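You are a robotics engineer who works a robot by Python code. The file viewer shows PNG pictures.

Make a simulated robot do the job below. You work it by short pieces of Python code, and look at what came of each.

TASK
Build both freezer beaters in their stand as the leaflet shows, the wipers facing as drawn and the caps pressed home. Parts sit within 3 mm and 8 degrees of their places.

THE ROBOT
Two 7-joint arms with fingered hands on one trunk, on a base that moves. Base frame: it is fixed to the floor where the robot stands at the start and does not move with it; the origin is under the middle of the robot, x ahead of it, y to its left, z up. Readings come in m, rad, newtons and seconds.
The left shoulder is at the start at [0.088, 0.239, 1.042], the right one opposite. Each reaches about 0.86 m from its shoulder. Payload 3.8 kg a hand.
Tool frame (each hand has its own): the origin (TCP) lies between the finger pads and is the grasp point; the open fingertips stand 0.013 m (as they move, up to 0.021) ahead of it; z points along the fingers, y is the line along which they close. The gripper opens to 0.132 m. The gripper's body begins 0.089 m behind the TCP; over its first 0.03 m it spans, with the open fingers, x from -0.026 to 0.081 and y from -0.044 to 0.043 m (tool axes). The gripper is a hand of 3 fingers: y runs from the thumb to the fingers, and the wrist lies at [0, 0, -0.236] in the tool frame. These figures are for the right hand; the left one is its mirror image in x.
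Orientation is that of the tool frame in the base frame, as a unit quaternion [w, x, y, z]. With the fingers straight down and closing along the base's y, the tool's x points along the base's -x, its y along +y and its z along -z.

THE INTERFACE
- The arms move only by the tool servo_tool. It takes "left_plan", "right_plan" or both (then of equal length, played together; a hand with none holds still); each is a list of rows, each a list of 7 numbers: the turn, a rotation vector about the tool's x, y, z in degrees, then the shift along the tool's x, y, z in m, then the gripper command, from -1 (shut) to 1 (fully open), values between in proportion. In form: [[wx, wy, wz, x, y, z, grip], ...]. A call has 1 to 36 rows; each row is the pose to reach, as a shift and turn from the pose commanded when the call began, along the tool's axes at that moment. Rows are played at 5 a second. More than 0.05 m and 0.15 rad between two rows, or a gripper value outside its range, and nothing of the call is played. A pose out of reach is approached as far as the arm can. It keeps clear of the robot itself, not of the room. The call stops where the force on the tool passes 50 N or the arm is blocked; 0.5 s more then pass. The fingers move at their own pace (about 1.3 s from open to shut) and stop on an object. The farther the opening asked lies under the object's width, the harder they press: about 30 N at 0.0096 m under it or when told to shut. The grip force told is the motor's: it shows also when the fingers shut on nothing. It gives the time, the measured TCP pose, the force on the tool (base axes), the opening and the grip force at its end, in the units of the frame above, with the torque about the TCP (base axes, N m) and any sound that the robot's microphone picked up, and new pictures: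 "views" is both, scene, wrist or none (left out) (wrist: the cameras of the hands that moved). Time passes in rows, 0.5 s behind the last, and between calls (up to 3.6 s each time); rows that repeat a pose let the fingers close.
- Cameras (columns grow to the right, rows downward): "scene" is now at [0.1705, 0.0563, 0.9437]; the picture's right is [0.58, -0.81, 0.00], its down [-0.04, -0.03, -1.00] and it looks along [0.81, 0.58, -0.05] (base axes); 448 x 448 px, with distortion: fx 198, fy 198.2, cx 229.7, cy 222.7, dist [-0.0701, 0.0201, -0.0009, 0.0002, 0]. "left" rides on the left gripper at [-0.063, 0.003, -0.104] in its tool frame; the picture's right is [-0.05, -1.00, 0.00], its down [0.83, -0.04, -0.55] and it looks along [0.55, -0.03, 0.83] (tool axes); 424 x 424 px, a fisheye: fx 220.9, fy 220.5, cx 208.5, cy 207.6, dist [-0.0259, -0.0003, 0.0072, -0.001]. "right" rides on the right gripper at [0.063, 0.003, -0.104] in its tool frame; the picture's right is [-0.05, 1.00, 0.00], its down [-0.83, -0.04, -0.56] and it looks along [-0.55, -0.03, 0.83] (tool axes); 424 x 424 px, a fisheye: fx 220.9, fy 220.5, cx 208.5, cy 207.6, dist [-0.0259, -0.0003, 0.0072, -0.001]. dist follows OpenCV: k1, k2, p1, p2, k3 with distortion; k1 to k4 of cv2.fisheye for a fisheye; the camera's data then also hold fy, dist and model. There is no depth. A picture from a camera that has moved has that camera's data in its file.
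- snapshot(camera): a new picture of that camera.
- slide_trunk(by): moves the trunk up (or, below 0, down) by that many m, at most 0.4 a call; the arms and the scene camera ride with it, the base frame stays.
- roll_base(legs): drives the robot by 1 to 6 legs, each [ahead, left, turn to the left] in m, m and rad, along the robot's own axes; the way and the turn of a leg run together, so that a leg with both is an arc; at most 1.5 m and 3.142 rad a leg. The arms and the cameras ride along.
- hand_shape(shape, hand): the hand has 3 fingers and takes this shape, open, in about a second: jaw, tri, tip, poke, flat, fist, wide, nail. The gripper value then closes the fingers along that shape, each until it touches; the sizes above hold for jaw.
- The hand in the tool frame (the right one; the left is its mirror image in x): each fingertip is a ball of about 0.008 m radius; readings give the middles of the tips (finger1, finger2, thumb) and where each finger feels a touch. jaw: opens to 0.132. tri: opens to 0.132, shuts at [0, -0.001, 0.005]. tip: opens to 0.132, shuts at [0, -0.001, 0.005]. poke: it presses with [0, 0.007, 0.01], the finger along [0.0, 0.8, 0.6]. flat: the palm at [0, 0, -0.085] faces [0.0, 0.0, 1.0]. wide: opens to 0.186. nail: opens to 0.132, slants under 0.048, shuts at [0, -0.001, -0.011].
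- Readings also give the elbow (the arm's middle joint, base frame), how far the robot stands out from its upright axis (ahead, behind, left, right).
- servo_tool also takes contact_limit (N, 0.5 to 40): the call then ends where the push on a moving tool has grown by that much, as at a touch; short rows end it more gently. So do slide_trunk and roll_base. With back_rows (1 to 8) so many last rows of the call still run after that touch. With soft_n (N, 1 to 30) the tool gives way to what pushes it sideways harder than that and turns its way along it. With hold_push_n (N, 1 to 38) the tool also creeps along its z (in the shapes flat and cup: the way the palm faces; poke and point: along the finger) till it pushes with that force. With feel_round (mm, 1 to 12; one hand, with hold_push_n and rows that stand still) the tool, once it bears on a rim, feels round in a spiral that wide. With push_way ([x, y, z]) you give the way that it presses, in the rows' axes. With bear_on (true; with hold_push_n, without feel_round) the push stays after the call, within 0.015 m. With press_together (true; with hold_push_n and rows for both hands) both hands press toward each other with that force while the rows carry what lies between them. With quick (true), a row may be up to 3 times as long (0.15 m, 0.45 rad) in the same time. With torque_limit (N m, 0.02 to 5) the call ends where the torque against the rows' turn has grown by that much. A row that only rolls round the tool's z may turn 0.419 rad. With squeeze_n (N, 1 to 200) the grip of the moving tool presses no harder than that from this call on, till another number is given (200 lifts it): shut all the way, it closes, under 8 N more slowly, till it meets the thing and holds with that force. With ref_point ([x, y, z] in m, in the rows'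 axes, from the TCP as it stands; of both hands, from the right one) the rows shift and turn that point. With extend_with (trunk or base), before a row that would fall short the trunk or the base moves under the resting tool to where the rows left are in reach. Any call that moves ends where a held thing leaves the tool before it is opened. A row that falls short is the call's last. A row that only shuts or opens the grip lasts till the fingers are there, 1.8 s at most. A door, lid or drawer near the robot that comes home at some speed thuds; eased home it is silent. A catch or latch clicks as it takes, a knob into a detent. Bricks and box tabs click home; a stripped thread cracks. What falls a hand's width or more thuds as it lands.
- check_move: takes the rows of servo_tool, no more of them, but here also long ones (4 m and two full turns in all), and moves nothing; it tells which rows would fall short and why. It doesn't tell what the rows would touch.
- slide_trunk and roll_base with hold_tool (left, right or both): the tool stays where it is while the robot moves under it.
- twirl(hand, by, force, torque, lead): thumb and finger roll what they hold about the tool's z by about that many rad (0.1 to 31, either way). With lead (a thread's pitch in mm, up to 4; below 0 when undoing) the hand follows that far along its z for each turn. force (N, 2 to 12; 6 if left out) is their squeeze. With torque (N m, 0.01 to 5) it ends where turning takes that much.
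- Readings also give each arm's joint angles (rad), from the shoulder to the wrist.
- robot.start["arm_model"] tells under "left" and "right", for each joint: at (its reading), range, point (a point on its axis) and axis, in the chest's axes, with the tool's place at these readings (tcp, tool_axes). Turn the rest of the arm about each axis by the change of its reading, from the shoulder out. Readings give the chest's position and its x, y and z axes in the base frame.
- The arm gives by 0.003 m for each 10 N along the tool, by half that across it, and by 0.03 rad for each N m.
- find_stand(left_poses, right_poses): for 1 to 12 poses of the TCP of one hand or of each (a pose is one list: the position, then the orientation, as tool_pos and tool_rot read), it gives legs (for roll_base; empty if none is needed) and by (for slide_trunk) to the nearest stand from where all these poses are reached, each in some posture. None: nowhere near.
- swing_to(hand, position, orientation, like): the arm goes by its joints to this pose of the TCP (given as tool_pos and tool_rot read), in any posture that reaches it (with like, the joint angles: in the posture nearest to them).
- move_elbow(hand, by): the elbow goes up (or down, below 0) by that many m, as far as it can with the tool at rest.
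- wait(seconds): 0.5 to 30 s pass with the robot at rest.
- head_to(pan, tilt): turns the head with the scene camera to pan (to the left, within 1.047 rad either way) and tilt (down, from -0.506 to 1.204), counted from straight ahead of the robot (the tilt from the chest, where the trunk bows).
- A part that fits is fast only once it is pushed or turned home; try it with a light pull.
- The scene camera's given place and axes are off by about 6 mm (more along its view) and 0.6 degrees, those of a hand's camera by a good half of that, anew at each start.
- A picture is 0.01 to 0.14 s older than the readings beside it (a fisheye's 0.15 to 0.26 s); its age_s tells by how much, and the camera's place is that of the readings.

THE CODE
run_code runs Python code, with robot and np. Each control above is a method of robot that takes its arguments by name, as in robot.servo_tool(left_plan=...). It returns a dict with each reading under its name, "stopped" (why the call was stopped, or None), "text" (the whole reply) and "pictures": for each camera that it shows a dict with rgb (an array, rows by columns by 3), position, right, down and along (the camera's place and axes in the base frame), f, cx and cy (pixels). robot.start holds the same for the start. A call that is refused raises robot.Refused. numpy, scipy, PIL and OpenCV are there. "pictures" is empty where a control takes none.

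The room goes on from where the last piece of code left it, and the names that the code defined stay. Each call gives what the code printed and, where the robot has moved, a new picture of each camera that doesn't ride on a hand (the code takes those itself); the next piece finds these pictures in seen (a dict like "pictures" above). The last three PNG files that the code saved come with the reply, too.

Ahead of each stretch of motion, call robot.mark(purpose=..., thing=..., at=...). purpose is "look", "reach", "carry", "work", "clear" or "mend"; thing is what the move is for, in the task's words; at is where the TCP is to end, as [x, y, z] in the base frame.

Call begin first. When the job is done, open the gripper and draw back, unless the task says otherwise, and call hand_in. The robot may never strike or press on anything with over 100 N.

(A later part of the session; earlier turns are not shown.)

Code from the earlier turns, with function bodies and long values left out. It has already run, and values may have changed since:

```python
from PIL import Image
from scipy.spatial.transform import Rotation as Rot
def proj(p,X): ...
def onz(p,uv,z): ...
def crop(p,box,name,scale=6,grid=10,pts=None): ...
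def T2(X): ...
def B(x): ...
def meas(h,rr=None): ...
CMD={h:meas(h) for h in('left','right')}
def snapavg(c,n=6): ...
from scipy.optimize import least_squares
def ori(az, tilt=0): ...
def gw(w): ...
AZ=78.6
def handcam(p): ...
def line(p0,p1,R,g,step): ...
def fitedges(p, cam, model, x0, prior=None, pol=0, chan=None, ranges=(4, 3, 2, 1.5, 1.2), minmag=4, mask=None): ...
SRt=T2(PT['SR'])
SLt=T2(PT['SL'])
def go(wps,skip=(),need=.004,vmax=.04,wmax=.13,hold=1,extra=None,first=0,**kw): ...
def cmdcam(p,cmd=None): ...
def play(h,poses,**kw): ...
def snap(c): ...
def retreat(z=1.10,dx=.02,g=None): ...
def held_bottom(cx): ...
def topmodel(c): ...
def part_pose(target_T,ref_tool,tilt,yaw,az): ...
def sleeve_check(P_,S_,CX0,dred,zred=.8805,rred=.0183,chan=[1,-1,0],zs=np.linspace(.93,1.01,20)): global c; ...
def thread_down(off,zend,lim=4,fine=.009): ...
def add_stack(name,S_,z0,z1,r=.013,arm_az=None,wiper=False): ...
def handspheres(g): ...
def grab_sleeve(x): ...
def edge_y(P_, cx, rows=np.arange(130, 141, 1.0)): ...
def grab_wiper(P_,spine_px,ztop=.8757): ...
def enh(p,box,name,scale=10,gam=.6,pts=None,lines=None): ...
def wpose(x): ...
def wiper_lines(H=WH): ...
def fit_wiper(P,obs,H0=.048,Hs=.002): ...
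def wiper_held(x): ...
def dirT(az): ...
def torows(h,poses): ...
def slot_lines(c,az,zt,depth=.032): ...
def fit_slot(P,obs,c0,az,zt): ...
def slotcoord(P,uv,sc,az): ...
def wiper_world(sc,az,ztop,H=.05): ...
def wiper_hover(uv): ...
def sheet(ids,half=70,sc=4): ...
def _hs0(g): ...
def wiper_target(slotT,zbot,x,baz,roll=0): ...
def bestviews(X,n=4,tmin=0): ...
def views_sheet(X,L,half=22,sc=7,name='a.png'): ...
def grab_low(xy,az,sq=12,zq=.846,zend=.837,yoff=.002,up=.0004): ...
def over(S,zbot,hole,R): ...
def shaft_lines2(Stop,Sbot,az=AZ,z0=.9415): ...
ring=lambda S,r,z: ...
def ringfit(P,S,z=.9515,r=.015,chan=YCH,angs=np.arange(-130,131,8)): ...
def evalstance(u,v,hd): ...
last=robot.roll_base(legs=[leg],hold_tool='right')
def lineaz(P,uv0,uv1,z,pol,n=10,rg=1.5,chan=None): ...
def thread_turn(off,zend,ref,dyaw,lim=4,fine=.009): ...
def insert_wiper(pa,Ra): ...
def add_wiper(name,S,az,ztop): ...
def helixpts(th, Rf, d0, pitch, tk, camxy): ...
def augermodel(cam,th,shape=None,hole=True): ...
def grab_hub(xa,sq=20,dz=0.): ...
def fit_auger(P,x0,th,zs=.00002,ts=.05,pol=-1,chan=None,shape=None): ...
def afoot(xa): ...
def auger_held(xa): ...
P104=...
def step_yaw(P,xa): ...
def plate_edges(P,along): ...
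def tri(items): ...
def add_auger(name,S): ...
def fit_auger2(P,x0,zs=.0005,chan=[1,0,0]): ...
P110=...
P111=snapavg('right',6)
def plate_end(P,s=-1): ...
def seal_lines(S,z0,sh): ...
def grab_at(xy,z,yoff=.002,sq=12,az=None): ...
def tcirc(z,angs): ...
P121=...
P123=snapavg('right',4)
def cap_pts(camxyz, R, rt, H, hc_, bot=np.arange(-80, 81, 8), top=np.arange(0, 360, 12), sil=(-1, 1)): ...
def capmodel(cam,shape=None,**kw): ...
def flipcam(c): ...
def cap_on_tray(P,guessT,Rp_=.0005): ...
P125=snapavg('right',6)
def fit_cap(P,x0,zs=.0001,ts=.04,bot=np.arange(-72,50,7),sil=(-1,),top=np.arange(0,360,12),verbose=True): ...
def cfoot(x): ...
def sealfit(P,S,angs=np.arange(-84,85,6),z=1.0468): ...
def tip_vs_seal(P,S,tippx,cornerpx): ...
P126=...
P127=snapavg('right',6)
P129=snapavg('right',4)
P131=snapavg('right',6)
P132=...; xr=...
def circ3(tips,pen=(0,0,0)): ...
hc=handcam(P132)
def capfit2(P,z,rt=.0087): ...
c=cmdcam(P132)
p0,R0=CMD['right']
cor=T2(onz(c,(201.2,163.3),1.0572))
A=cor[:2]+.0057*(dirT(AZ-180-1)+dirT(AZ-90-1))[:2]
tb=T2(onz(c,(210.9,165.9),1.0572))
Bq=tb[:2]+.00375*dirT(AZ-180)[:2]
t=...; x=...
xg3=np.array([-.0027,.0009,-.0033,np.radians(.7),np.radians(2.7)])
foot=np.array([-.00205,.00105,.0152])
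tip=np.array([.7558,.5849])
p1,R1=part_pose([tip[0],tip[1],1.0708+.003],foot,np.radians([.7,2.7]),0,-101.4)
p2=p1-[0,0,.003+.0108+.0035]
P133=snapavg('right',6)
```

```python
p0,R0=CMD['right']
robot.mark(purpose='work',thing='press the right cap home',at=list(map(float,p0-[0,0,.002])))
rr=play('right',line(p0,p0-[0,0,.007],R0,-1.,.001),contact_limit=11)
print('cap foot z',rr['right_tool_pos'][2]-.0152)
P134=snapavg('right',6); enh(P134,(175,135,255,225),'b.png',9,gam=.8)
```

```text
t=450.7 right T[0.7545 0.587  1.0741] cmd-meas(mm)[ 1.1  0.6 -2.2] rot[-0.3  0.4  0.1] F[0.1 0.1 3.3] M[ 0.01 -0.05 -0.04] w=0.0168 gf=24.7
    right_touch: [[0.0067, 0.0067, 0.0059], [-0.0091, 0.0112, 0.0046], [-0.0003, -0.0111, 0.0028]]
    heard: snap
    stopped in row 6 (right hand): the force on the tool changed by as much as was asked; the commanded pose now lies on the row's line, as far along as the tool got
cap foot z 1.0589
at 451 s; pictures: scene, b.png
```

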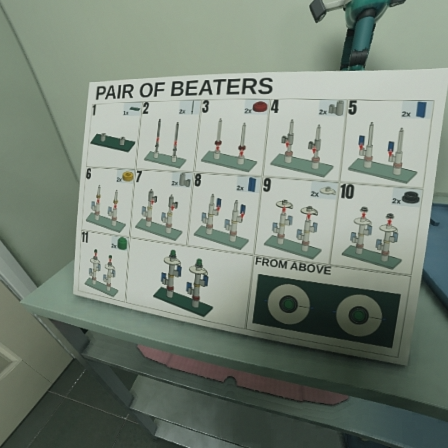

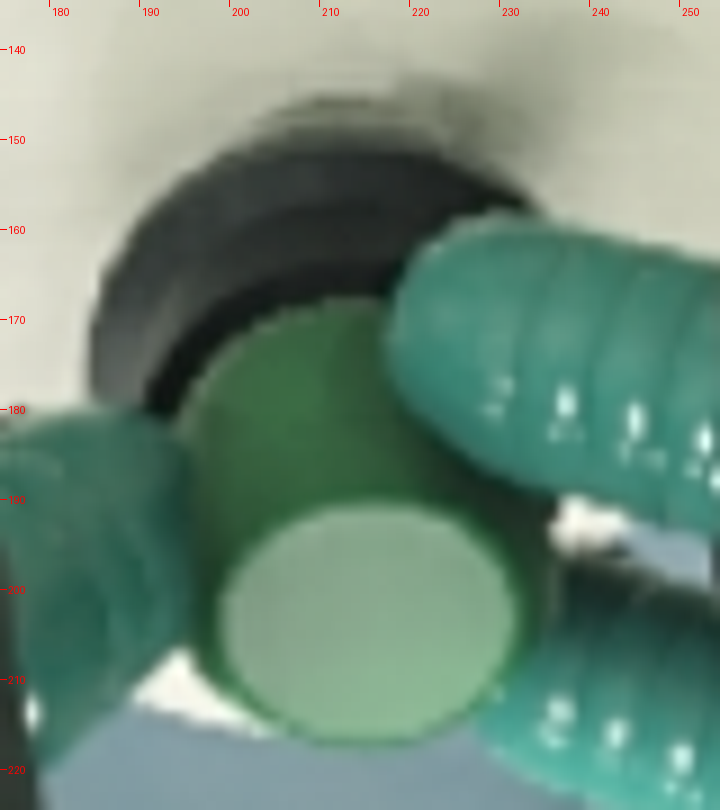

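```python
p0,R0=meas('right')[0],CMD['right'][1]; g=gw(.04)
pe=B([.63,.41,1.07]); Re=ori(-120,-50)
robot.mark(purpose='clear',thing='green cap on the right shaft',at=list(map(float,pe)))
pc=CMD['right'][0]+[0,0,.001]
rr=play('right',[(pc,R0,g)]*3); HELD=[]; add_stack('SR',SRt,1.059,1.0785,.0115)
P135=snapavg('right',4); enh(P135,(175,135,255,225),'b.png',7,gam=.8)
p0,R0=CMD['right']
wps=[(p0+[0,0,.025],R0,g),(p0+B([-.008,-.012,.042]),ori(-103,-4),g),(B([.69,.49,1.11]),ori(-112,-28),.3),(pe,Re,1.)]
if go(wps,need=.004,hold=4,first=1):
    P136=snapavg('right',10); Image.fromarray(P136['rgb']).resize((848,848),Image.BICUBIC).save('c.png')
    c=cmdcam(P136); uv=proj(c,B([[.7835,.7212,1.08],[.7558,.5838,1.08],[.7835,.7212,.83],[.7558,.5838,.83]])); print(uv)
    x0,y0=np.maximum(uv.min(0).astype(int)-[40,15],0); x1,y1=uv.max(0).astype(int)+[40,25]; crop(P136,(x0,y0,x1,y1),'a.png',6)
```

```text
t=451.7 right T[0.7558 0.5872 1.072 ] cmd-meas(mm)[-0.3  0.5  2.2] rot[-0.2 -0.1 -0.1] F[-0.5 -0.5 -0.5] M[-0.03  0.02 -0.01] w=0.0385 gf=0.0
clearance [('SR', 21, 0), ('leaflet', 56, 5), ('SL', 108, 0), ('wall', 148, 0)] of 9 qend [ 1.31  2.44 -1.58  2.2   2.73 -0.54  0.41] elbow [0.28 0.14 1.33] margin 0.13 ikfail []
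check: 10 every row is in reach
t=454.7 right T[0.6301 0.4092 1.0708] cmd-meas(mm)[-0.1  0.8 -0.8] rot[-0.1 -0.2  0. ] F[ 0.2 -0.1 -0.2] M[ 0.02 -0.    0.02] w=0.1321 gf=0.0
q [1.477, 2.443, -1.674, 2.194, 2.574, -0.593, 0.546] elbow [0.279 0.132 1.305] chest [0.106 0.622 1.183]
[[186.81197194 -12.62528359]
 [223.19066129  11.98226169]
 [197.80977867  89.05635684]
 [221.59120302 133.07482077]]
at 455 s; pictures: scene, b.png, c.png, a.png
```

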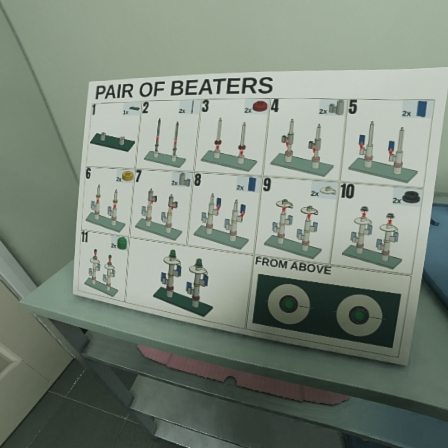

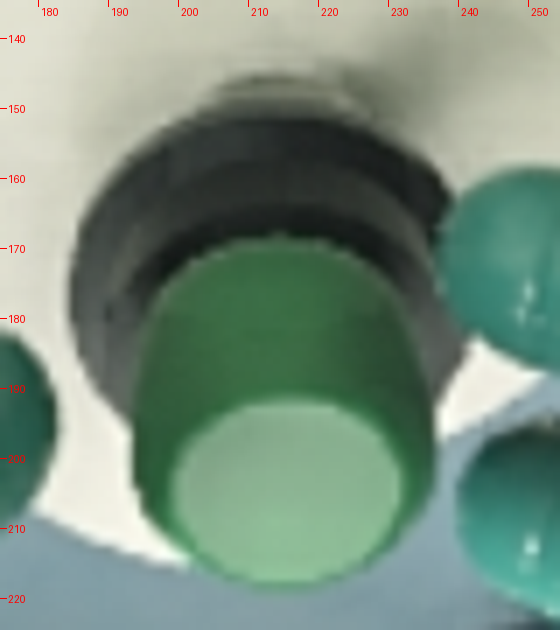

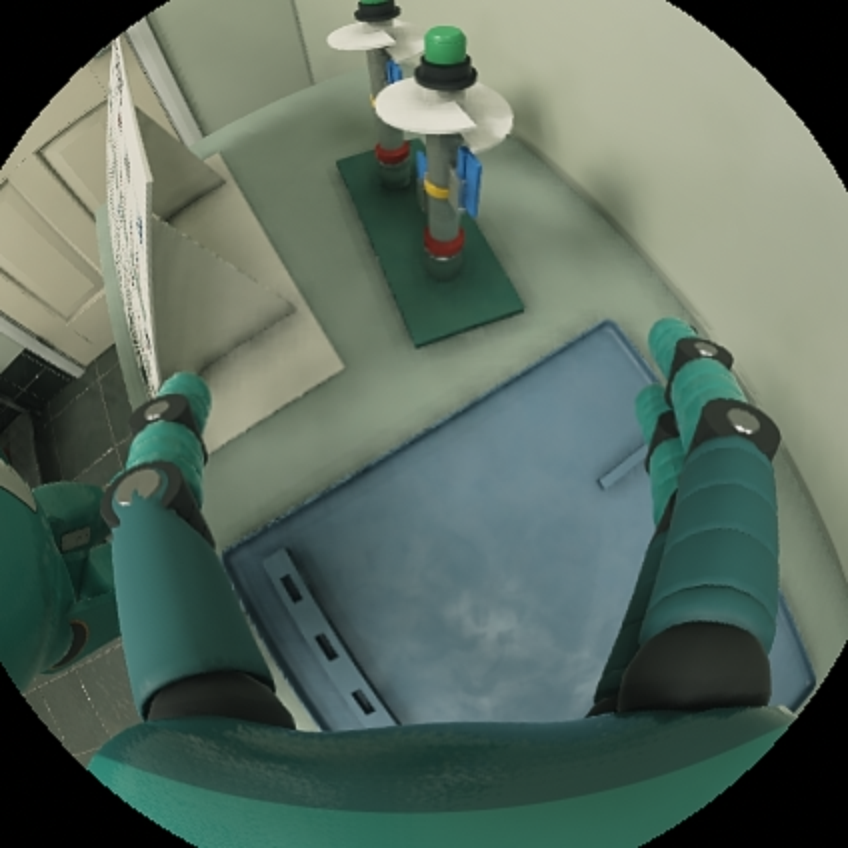

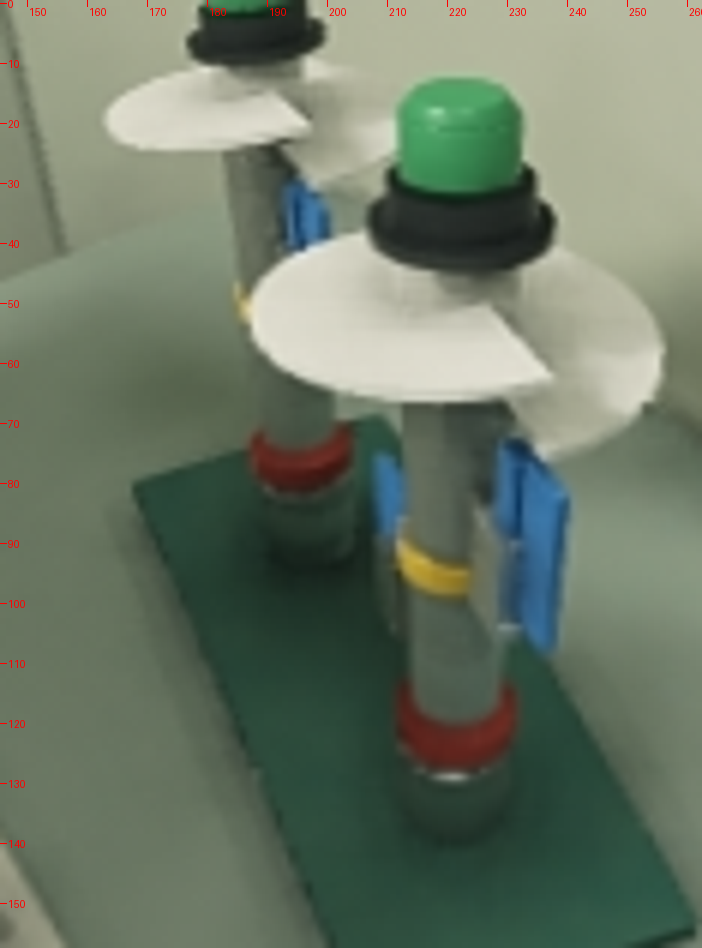

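```python
def beater_lines(S):
    S=np.array([S[0],S[1],0.]); Ls=[ring(S,.0115,1.059),ring(S,.0089,1.0778),ring(S,.0188,1.0448),ring(S,.015,.9515),ring(S,.0183,.8805)]
    Ls.append(B(np.array([S+[0,0,1.0448-.0107-.0196*a/360]+.0438*dirT(AZ-180-a) for a in range(0,361,8)])))
    for z in (1.0341,1.0145): Ls.append(B(np.array([S+[0,0,z]+r*dirT(AZ-180) for r in (.0122,.0438)])))
    for az,z in ((AZ,.9405),(AZ-180,1.0058)): Ls+=wiper_world(S+.0332*dirT(az),az,z,.05)[:1]+[wiper_world(S+.0332*dirT(az),az,z,.05)[5]]
    return Ls
c=cmdcam(P136); enh(P136,(155,0,265,145),'a.png',8,gam=.9,lines=[proj(c,L) for S in (SLt,SRt) for L in beater_lines(S)])
c=cmdcam(P126); enh(P126,(10,85,330,260),'b.png',4,gam=.9,lines=[proj(c,L) for S in (SLt,SRt) for L in beater_lines(S)[5:]])
c=cmdcam(P132); enh(P132,(130,0,300,240),'c.png',4,gam=.9,lines=[proj(c,L) for S in (SLt,SRt) for L in beater_lines(S)[5:]])
```

```text
at 455 s; pictures: a.png, b.png, c.png
```

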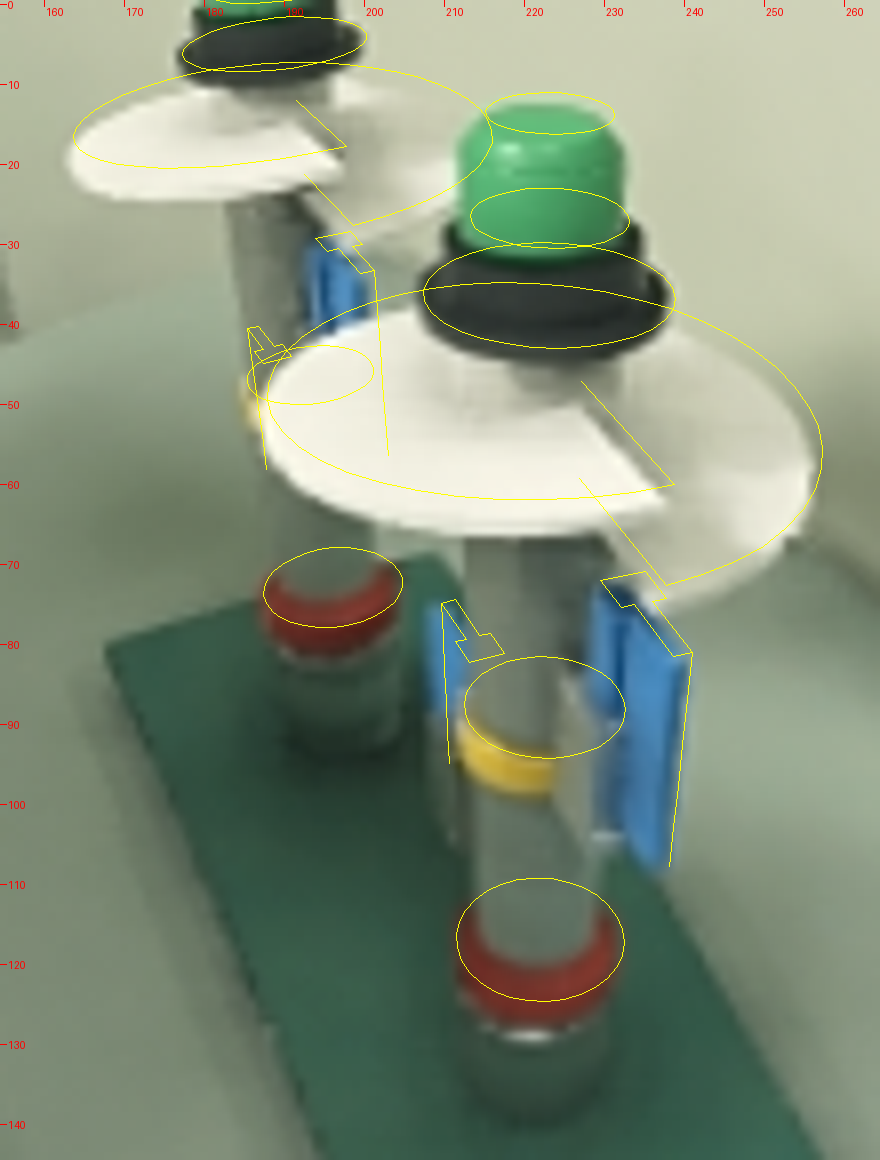

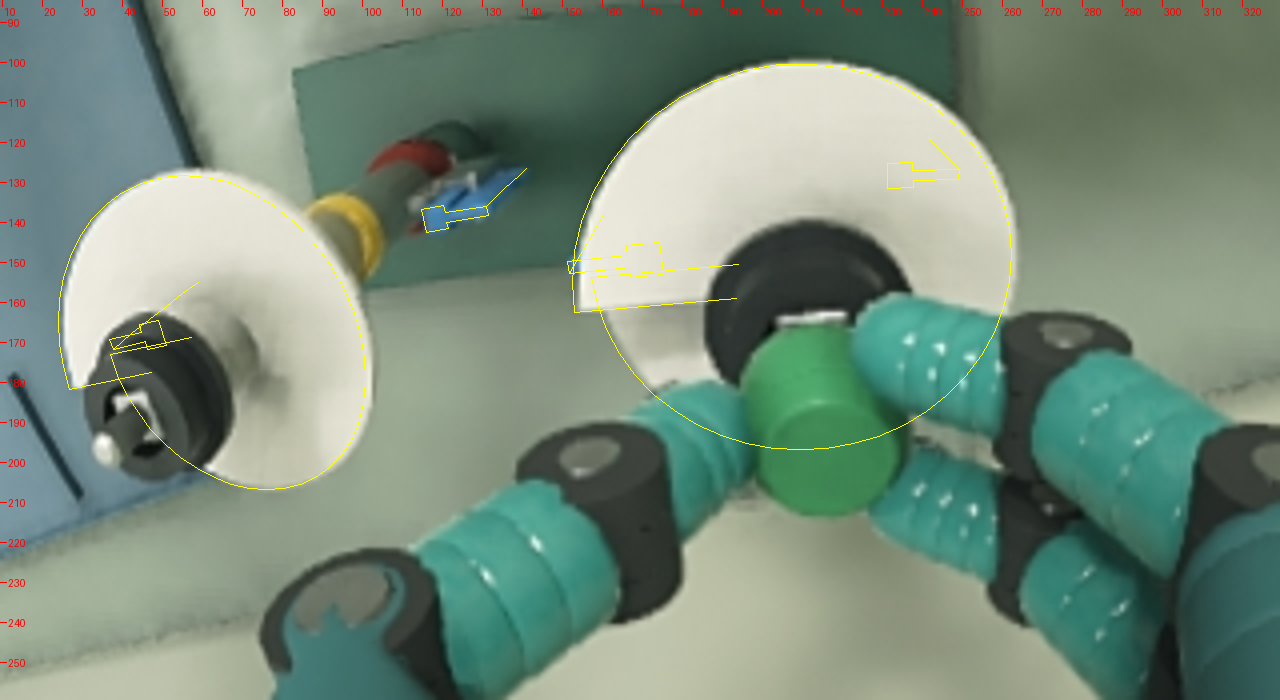

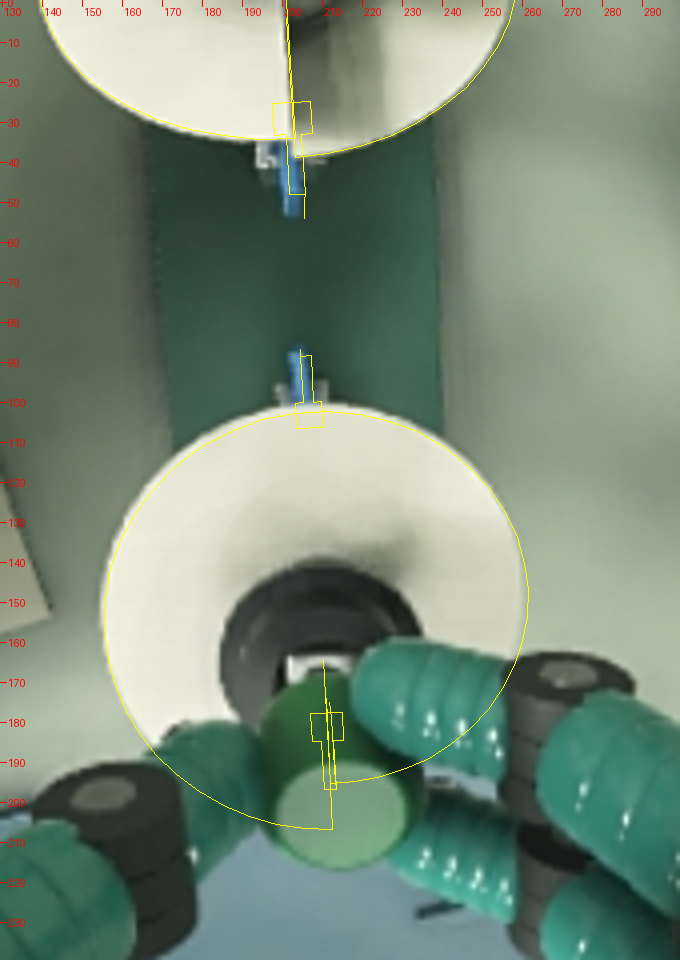

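```python
X=B(SLt*[1,1,0]+.045*dirT(AZ)+[0,0,.92]); ims=[]
for P in (P104,P110,P111,P121,P123,P132,P135,P136):
    c=cmdcam(P); uv=proj(c,X); print(round(P['state']['time_s']),uv.round())
    uv=np.clip(uv.astype(int),35,388)
    enh(P,(uv[0]-35,uv[1]-35,uv[0]+35,uv[1]+35),'b.png',5,gam=.9,pts=proj(c,X)); ims.append(np.array(Image.open('b.png')))
Image.fromarray(np.vstack([np.hstack(ims[:4]),np.hstack(ims[4:])])).save('a.png')
pl=snapavg('left',4); Image.fromarray(pl['rgb']).resize((848,848),Image.BICUBIC).save('b.png'); print(proj(pl,X))
```

```text
350 [166. 145.]
371 [186. 223.]
373 [220. 237.]
410 [343. 147.]
414 [350. 150.]
446 [200. -11.]
452 [200. -22.]
455 [188.  49.]
[443.75233429  32.78260213]
at 455 s; pictures: a.png, b.png
```

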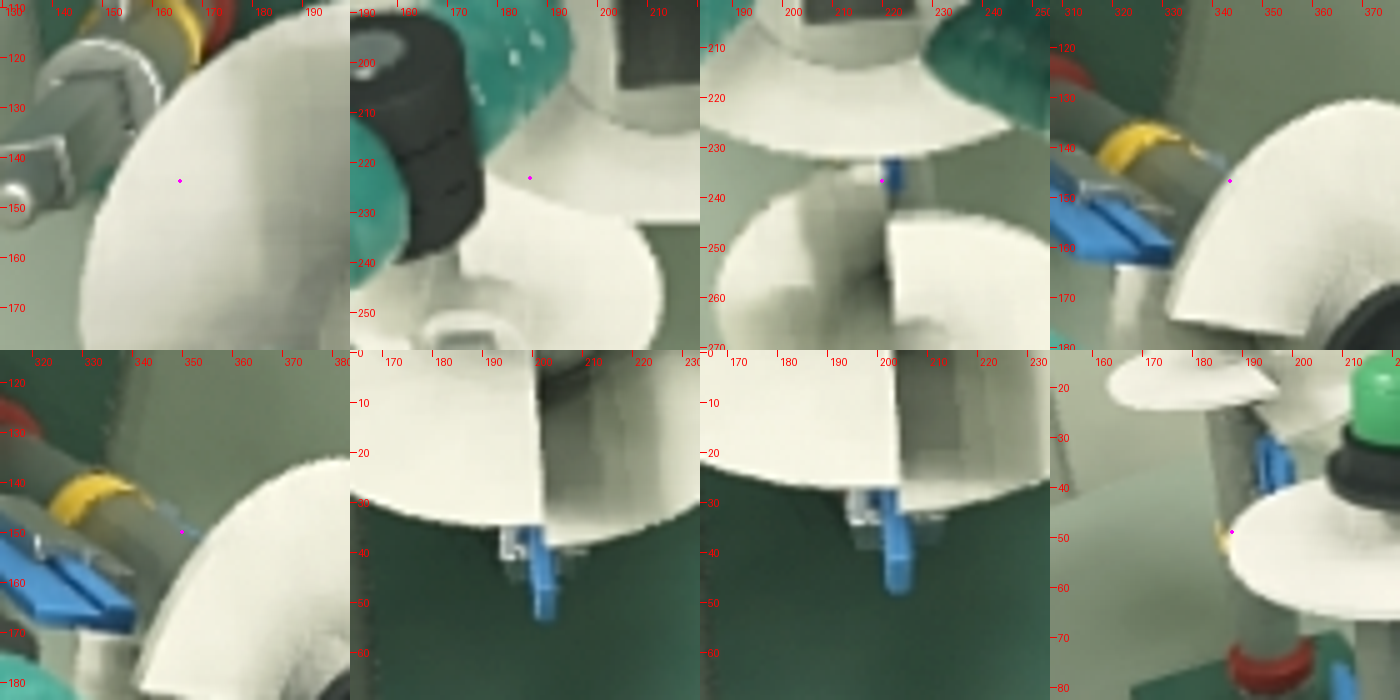

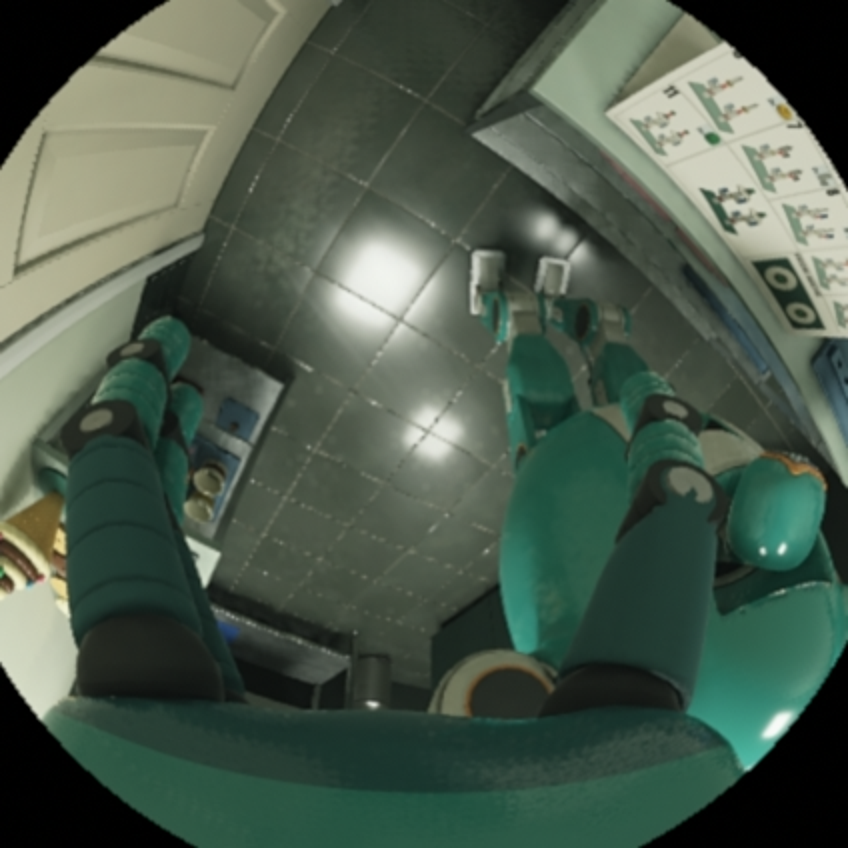

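Request:
hand_in()

```text
Handed in.
```

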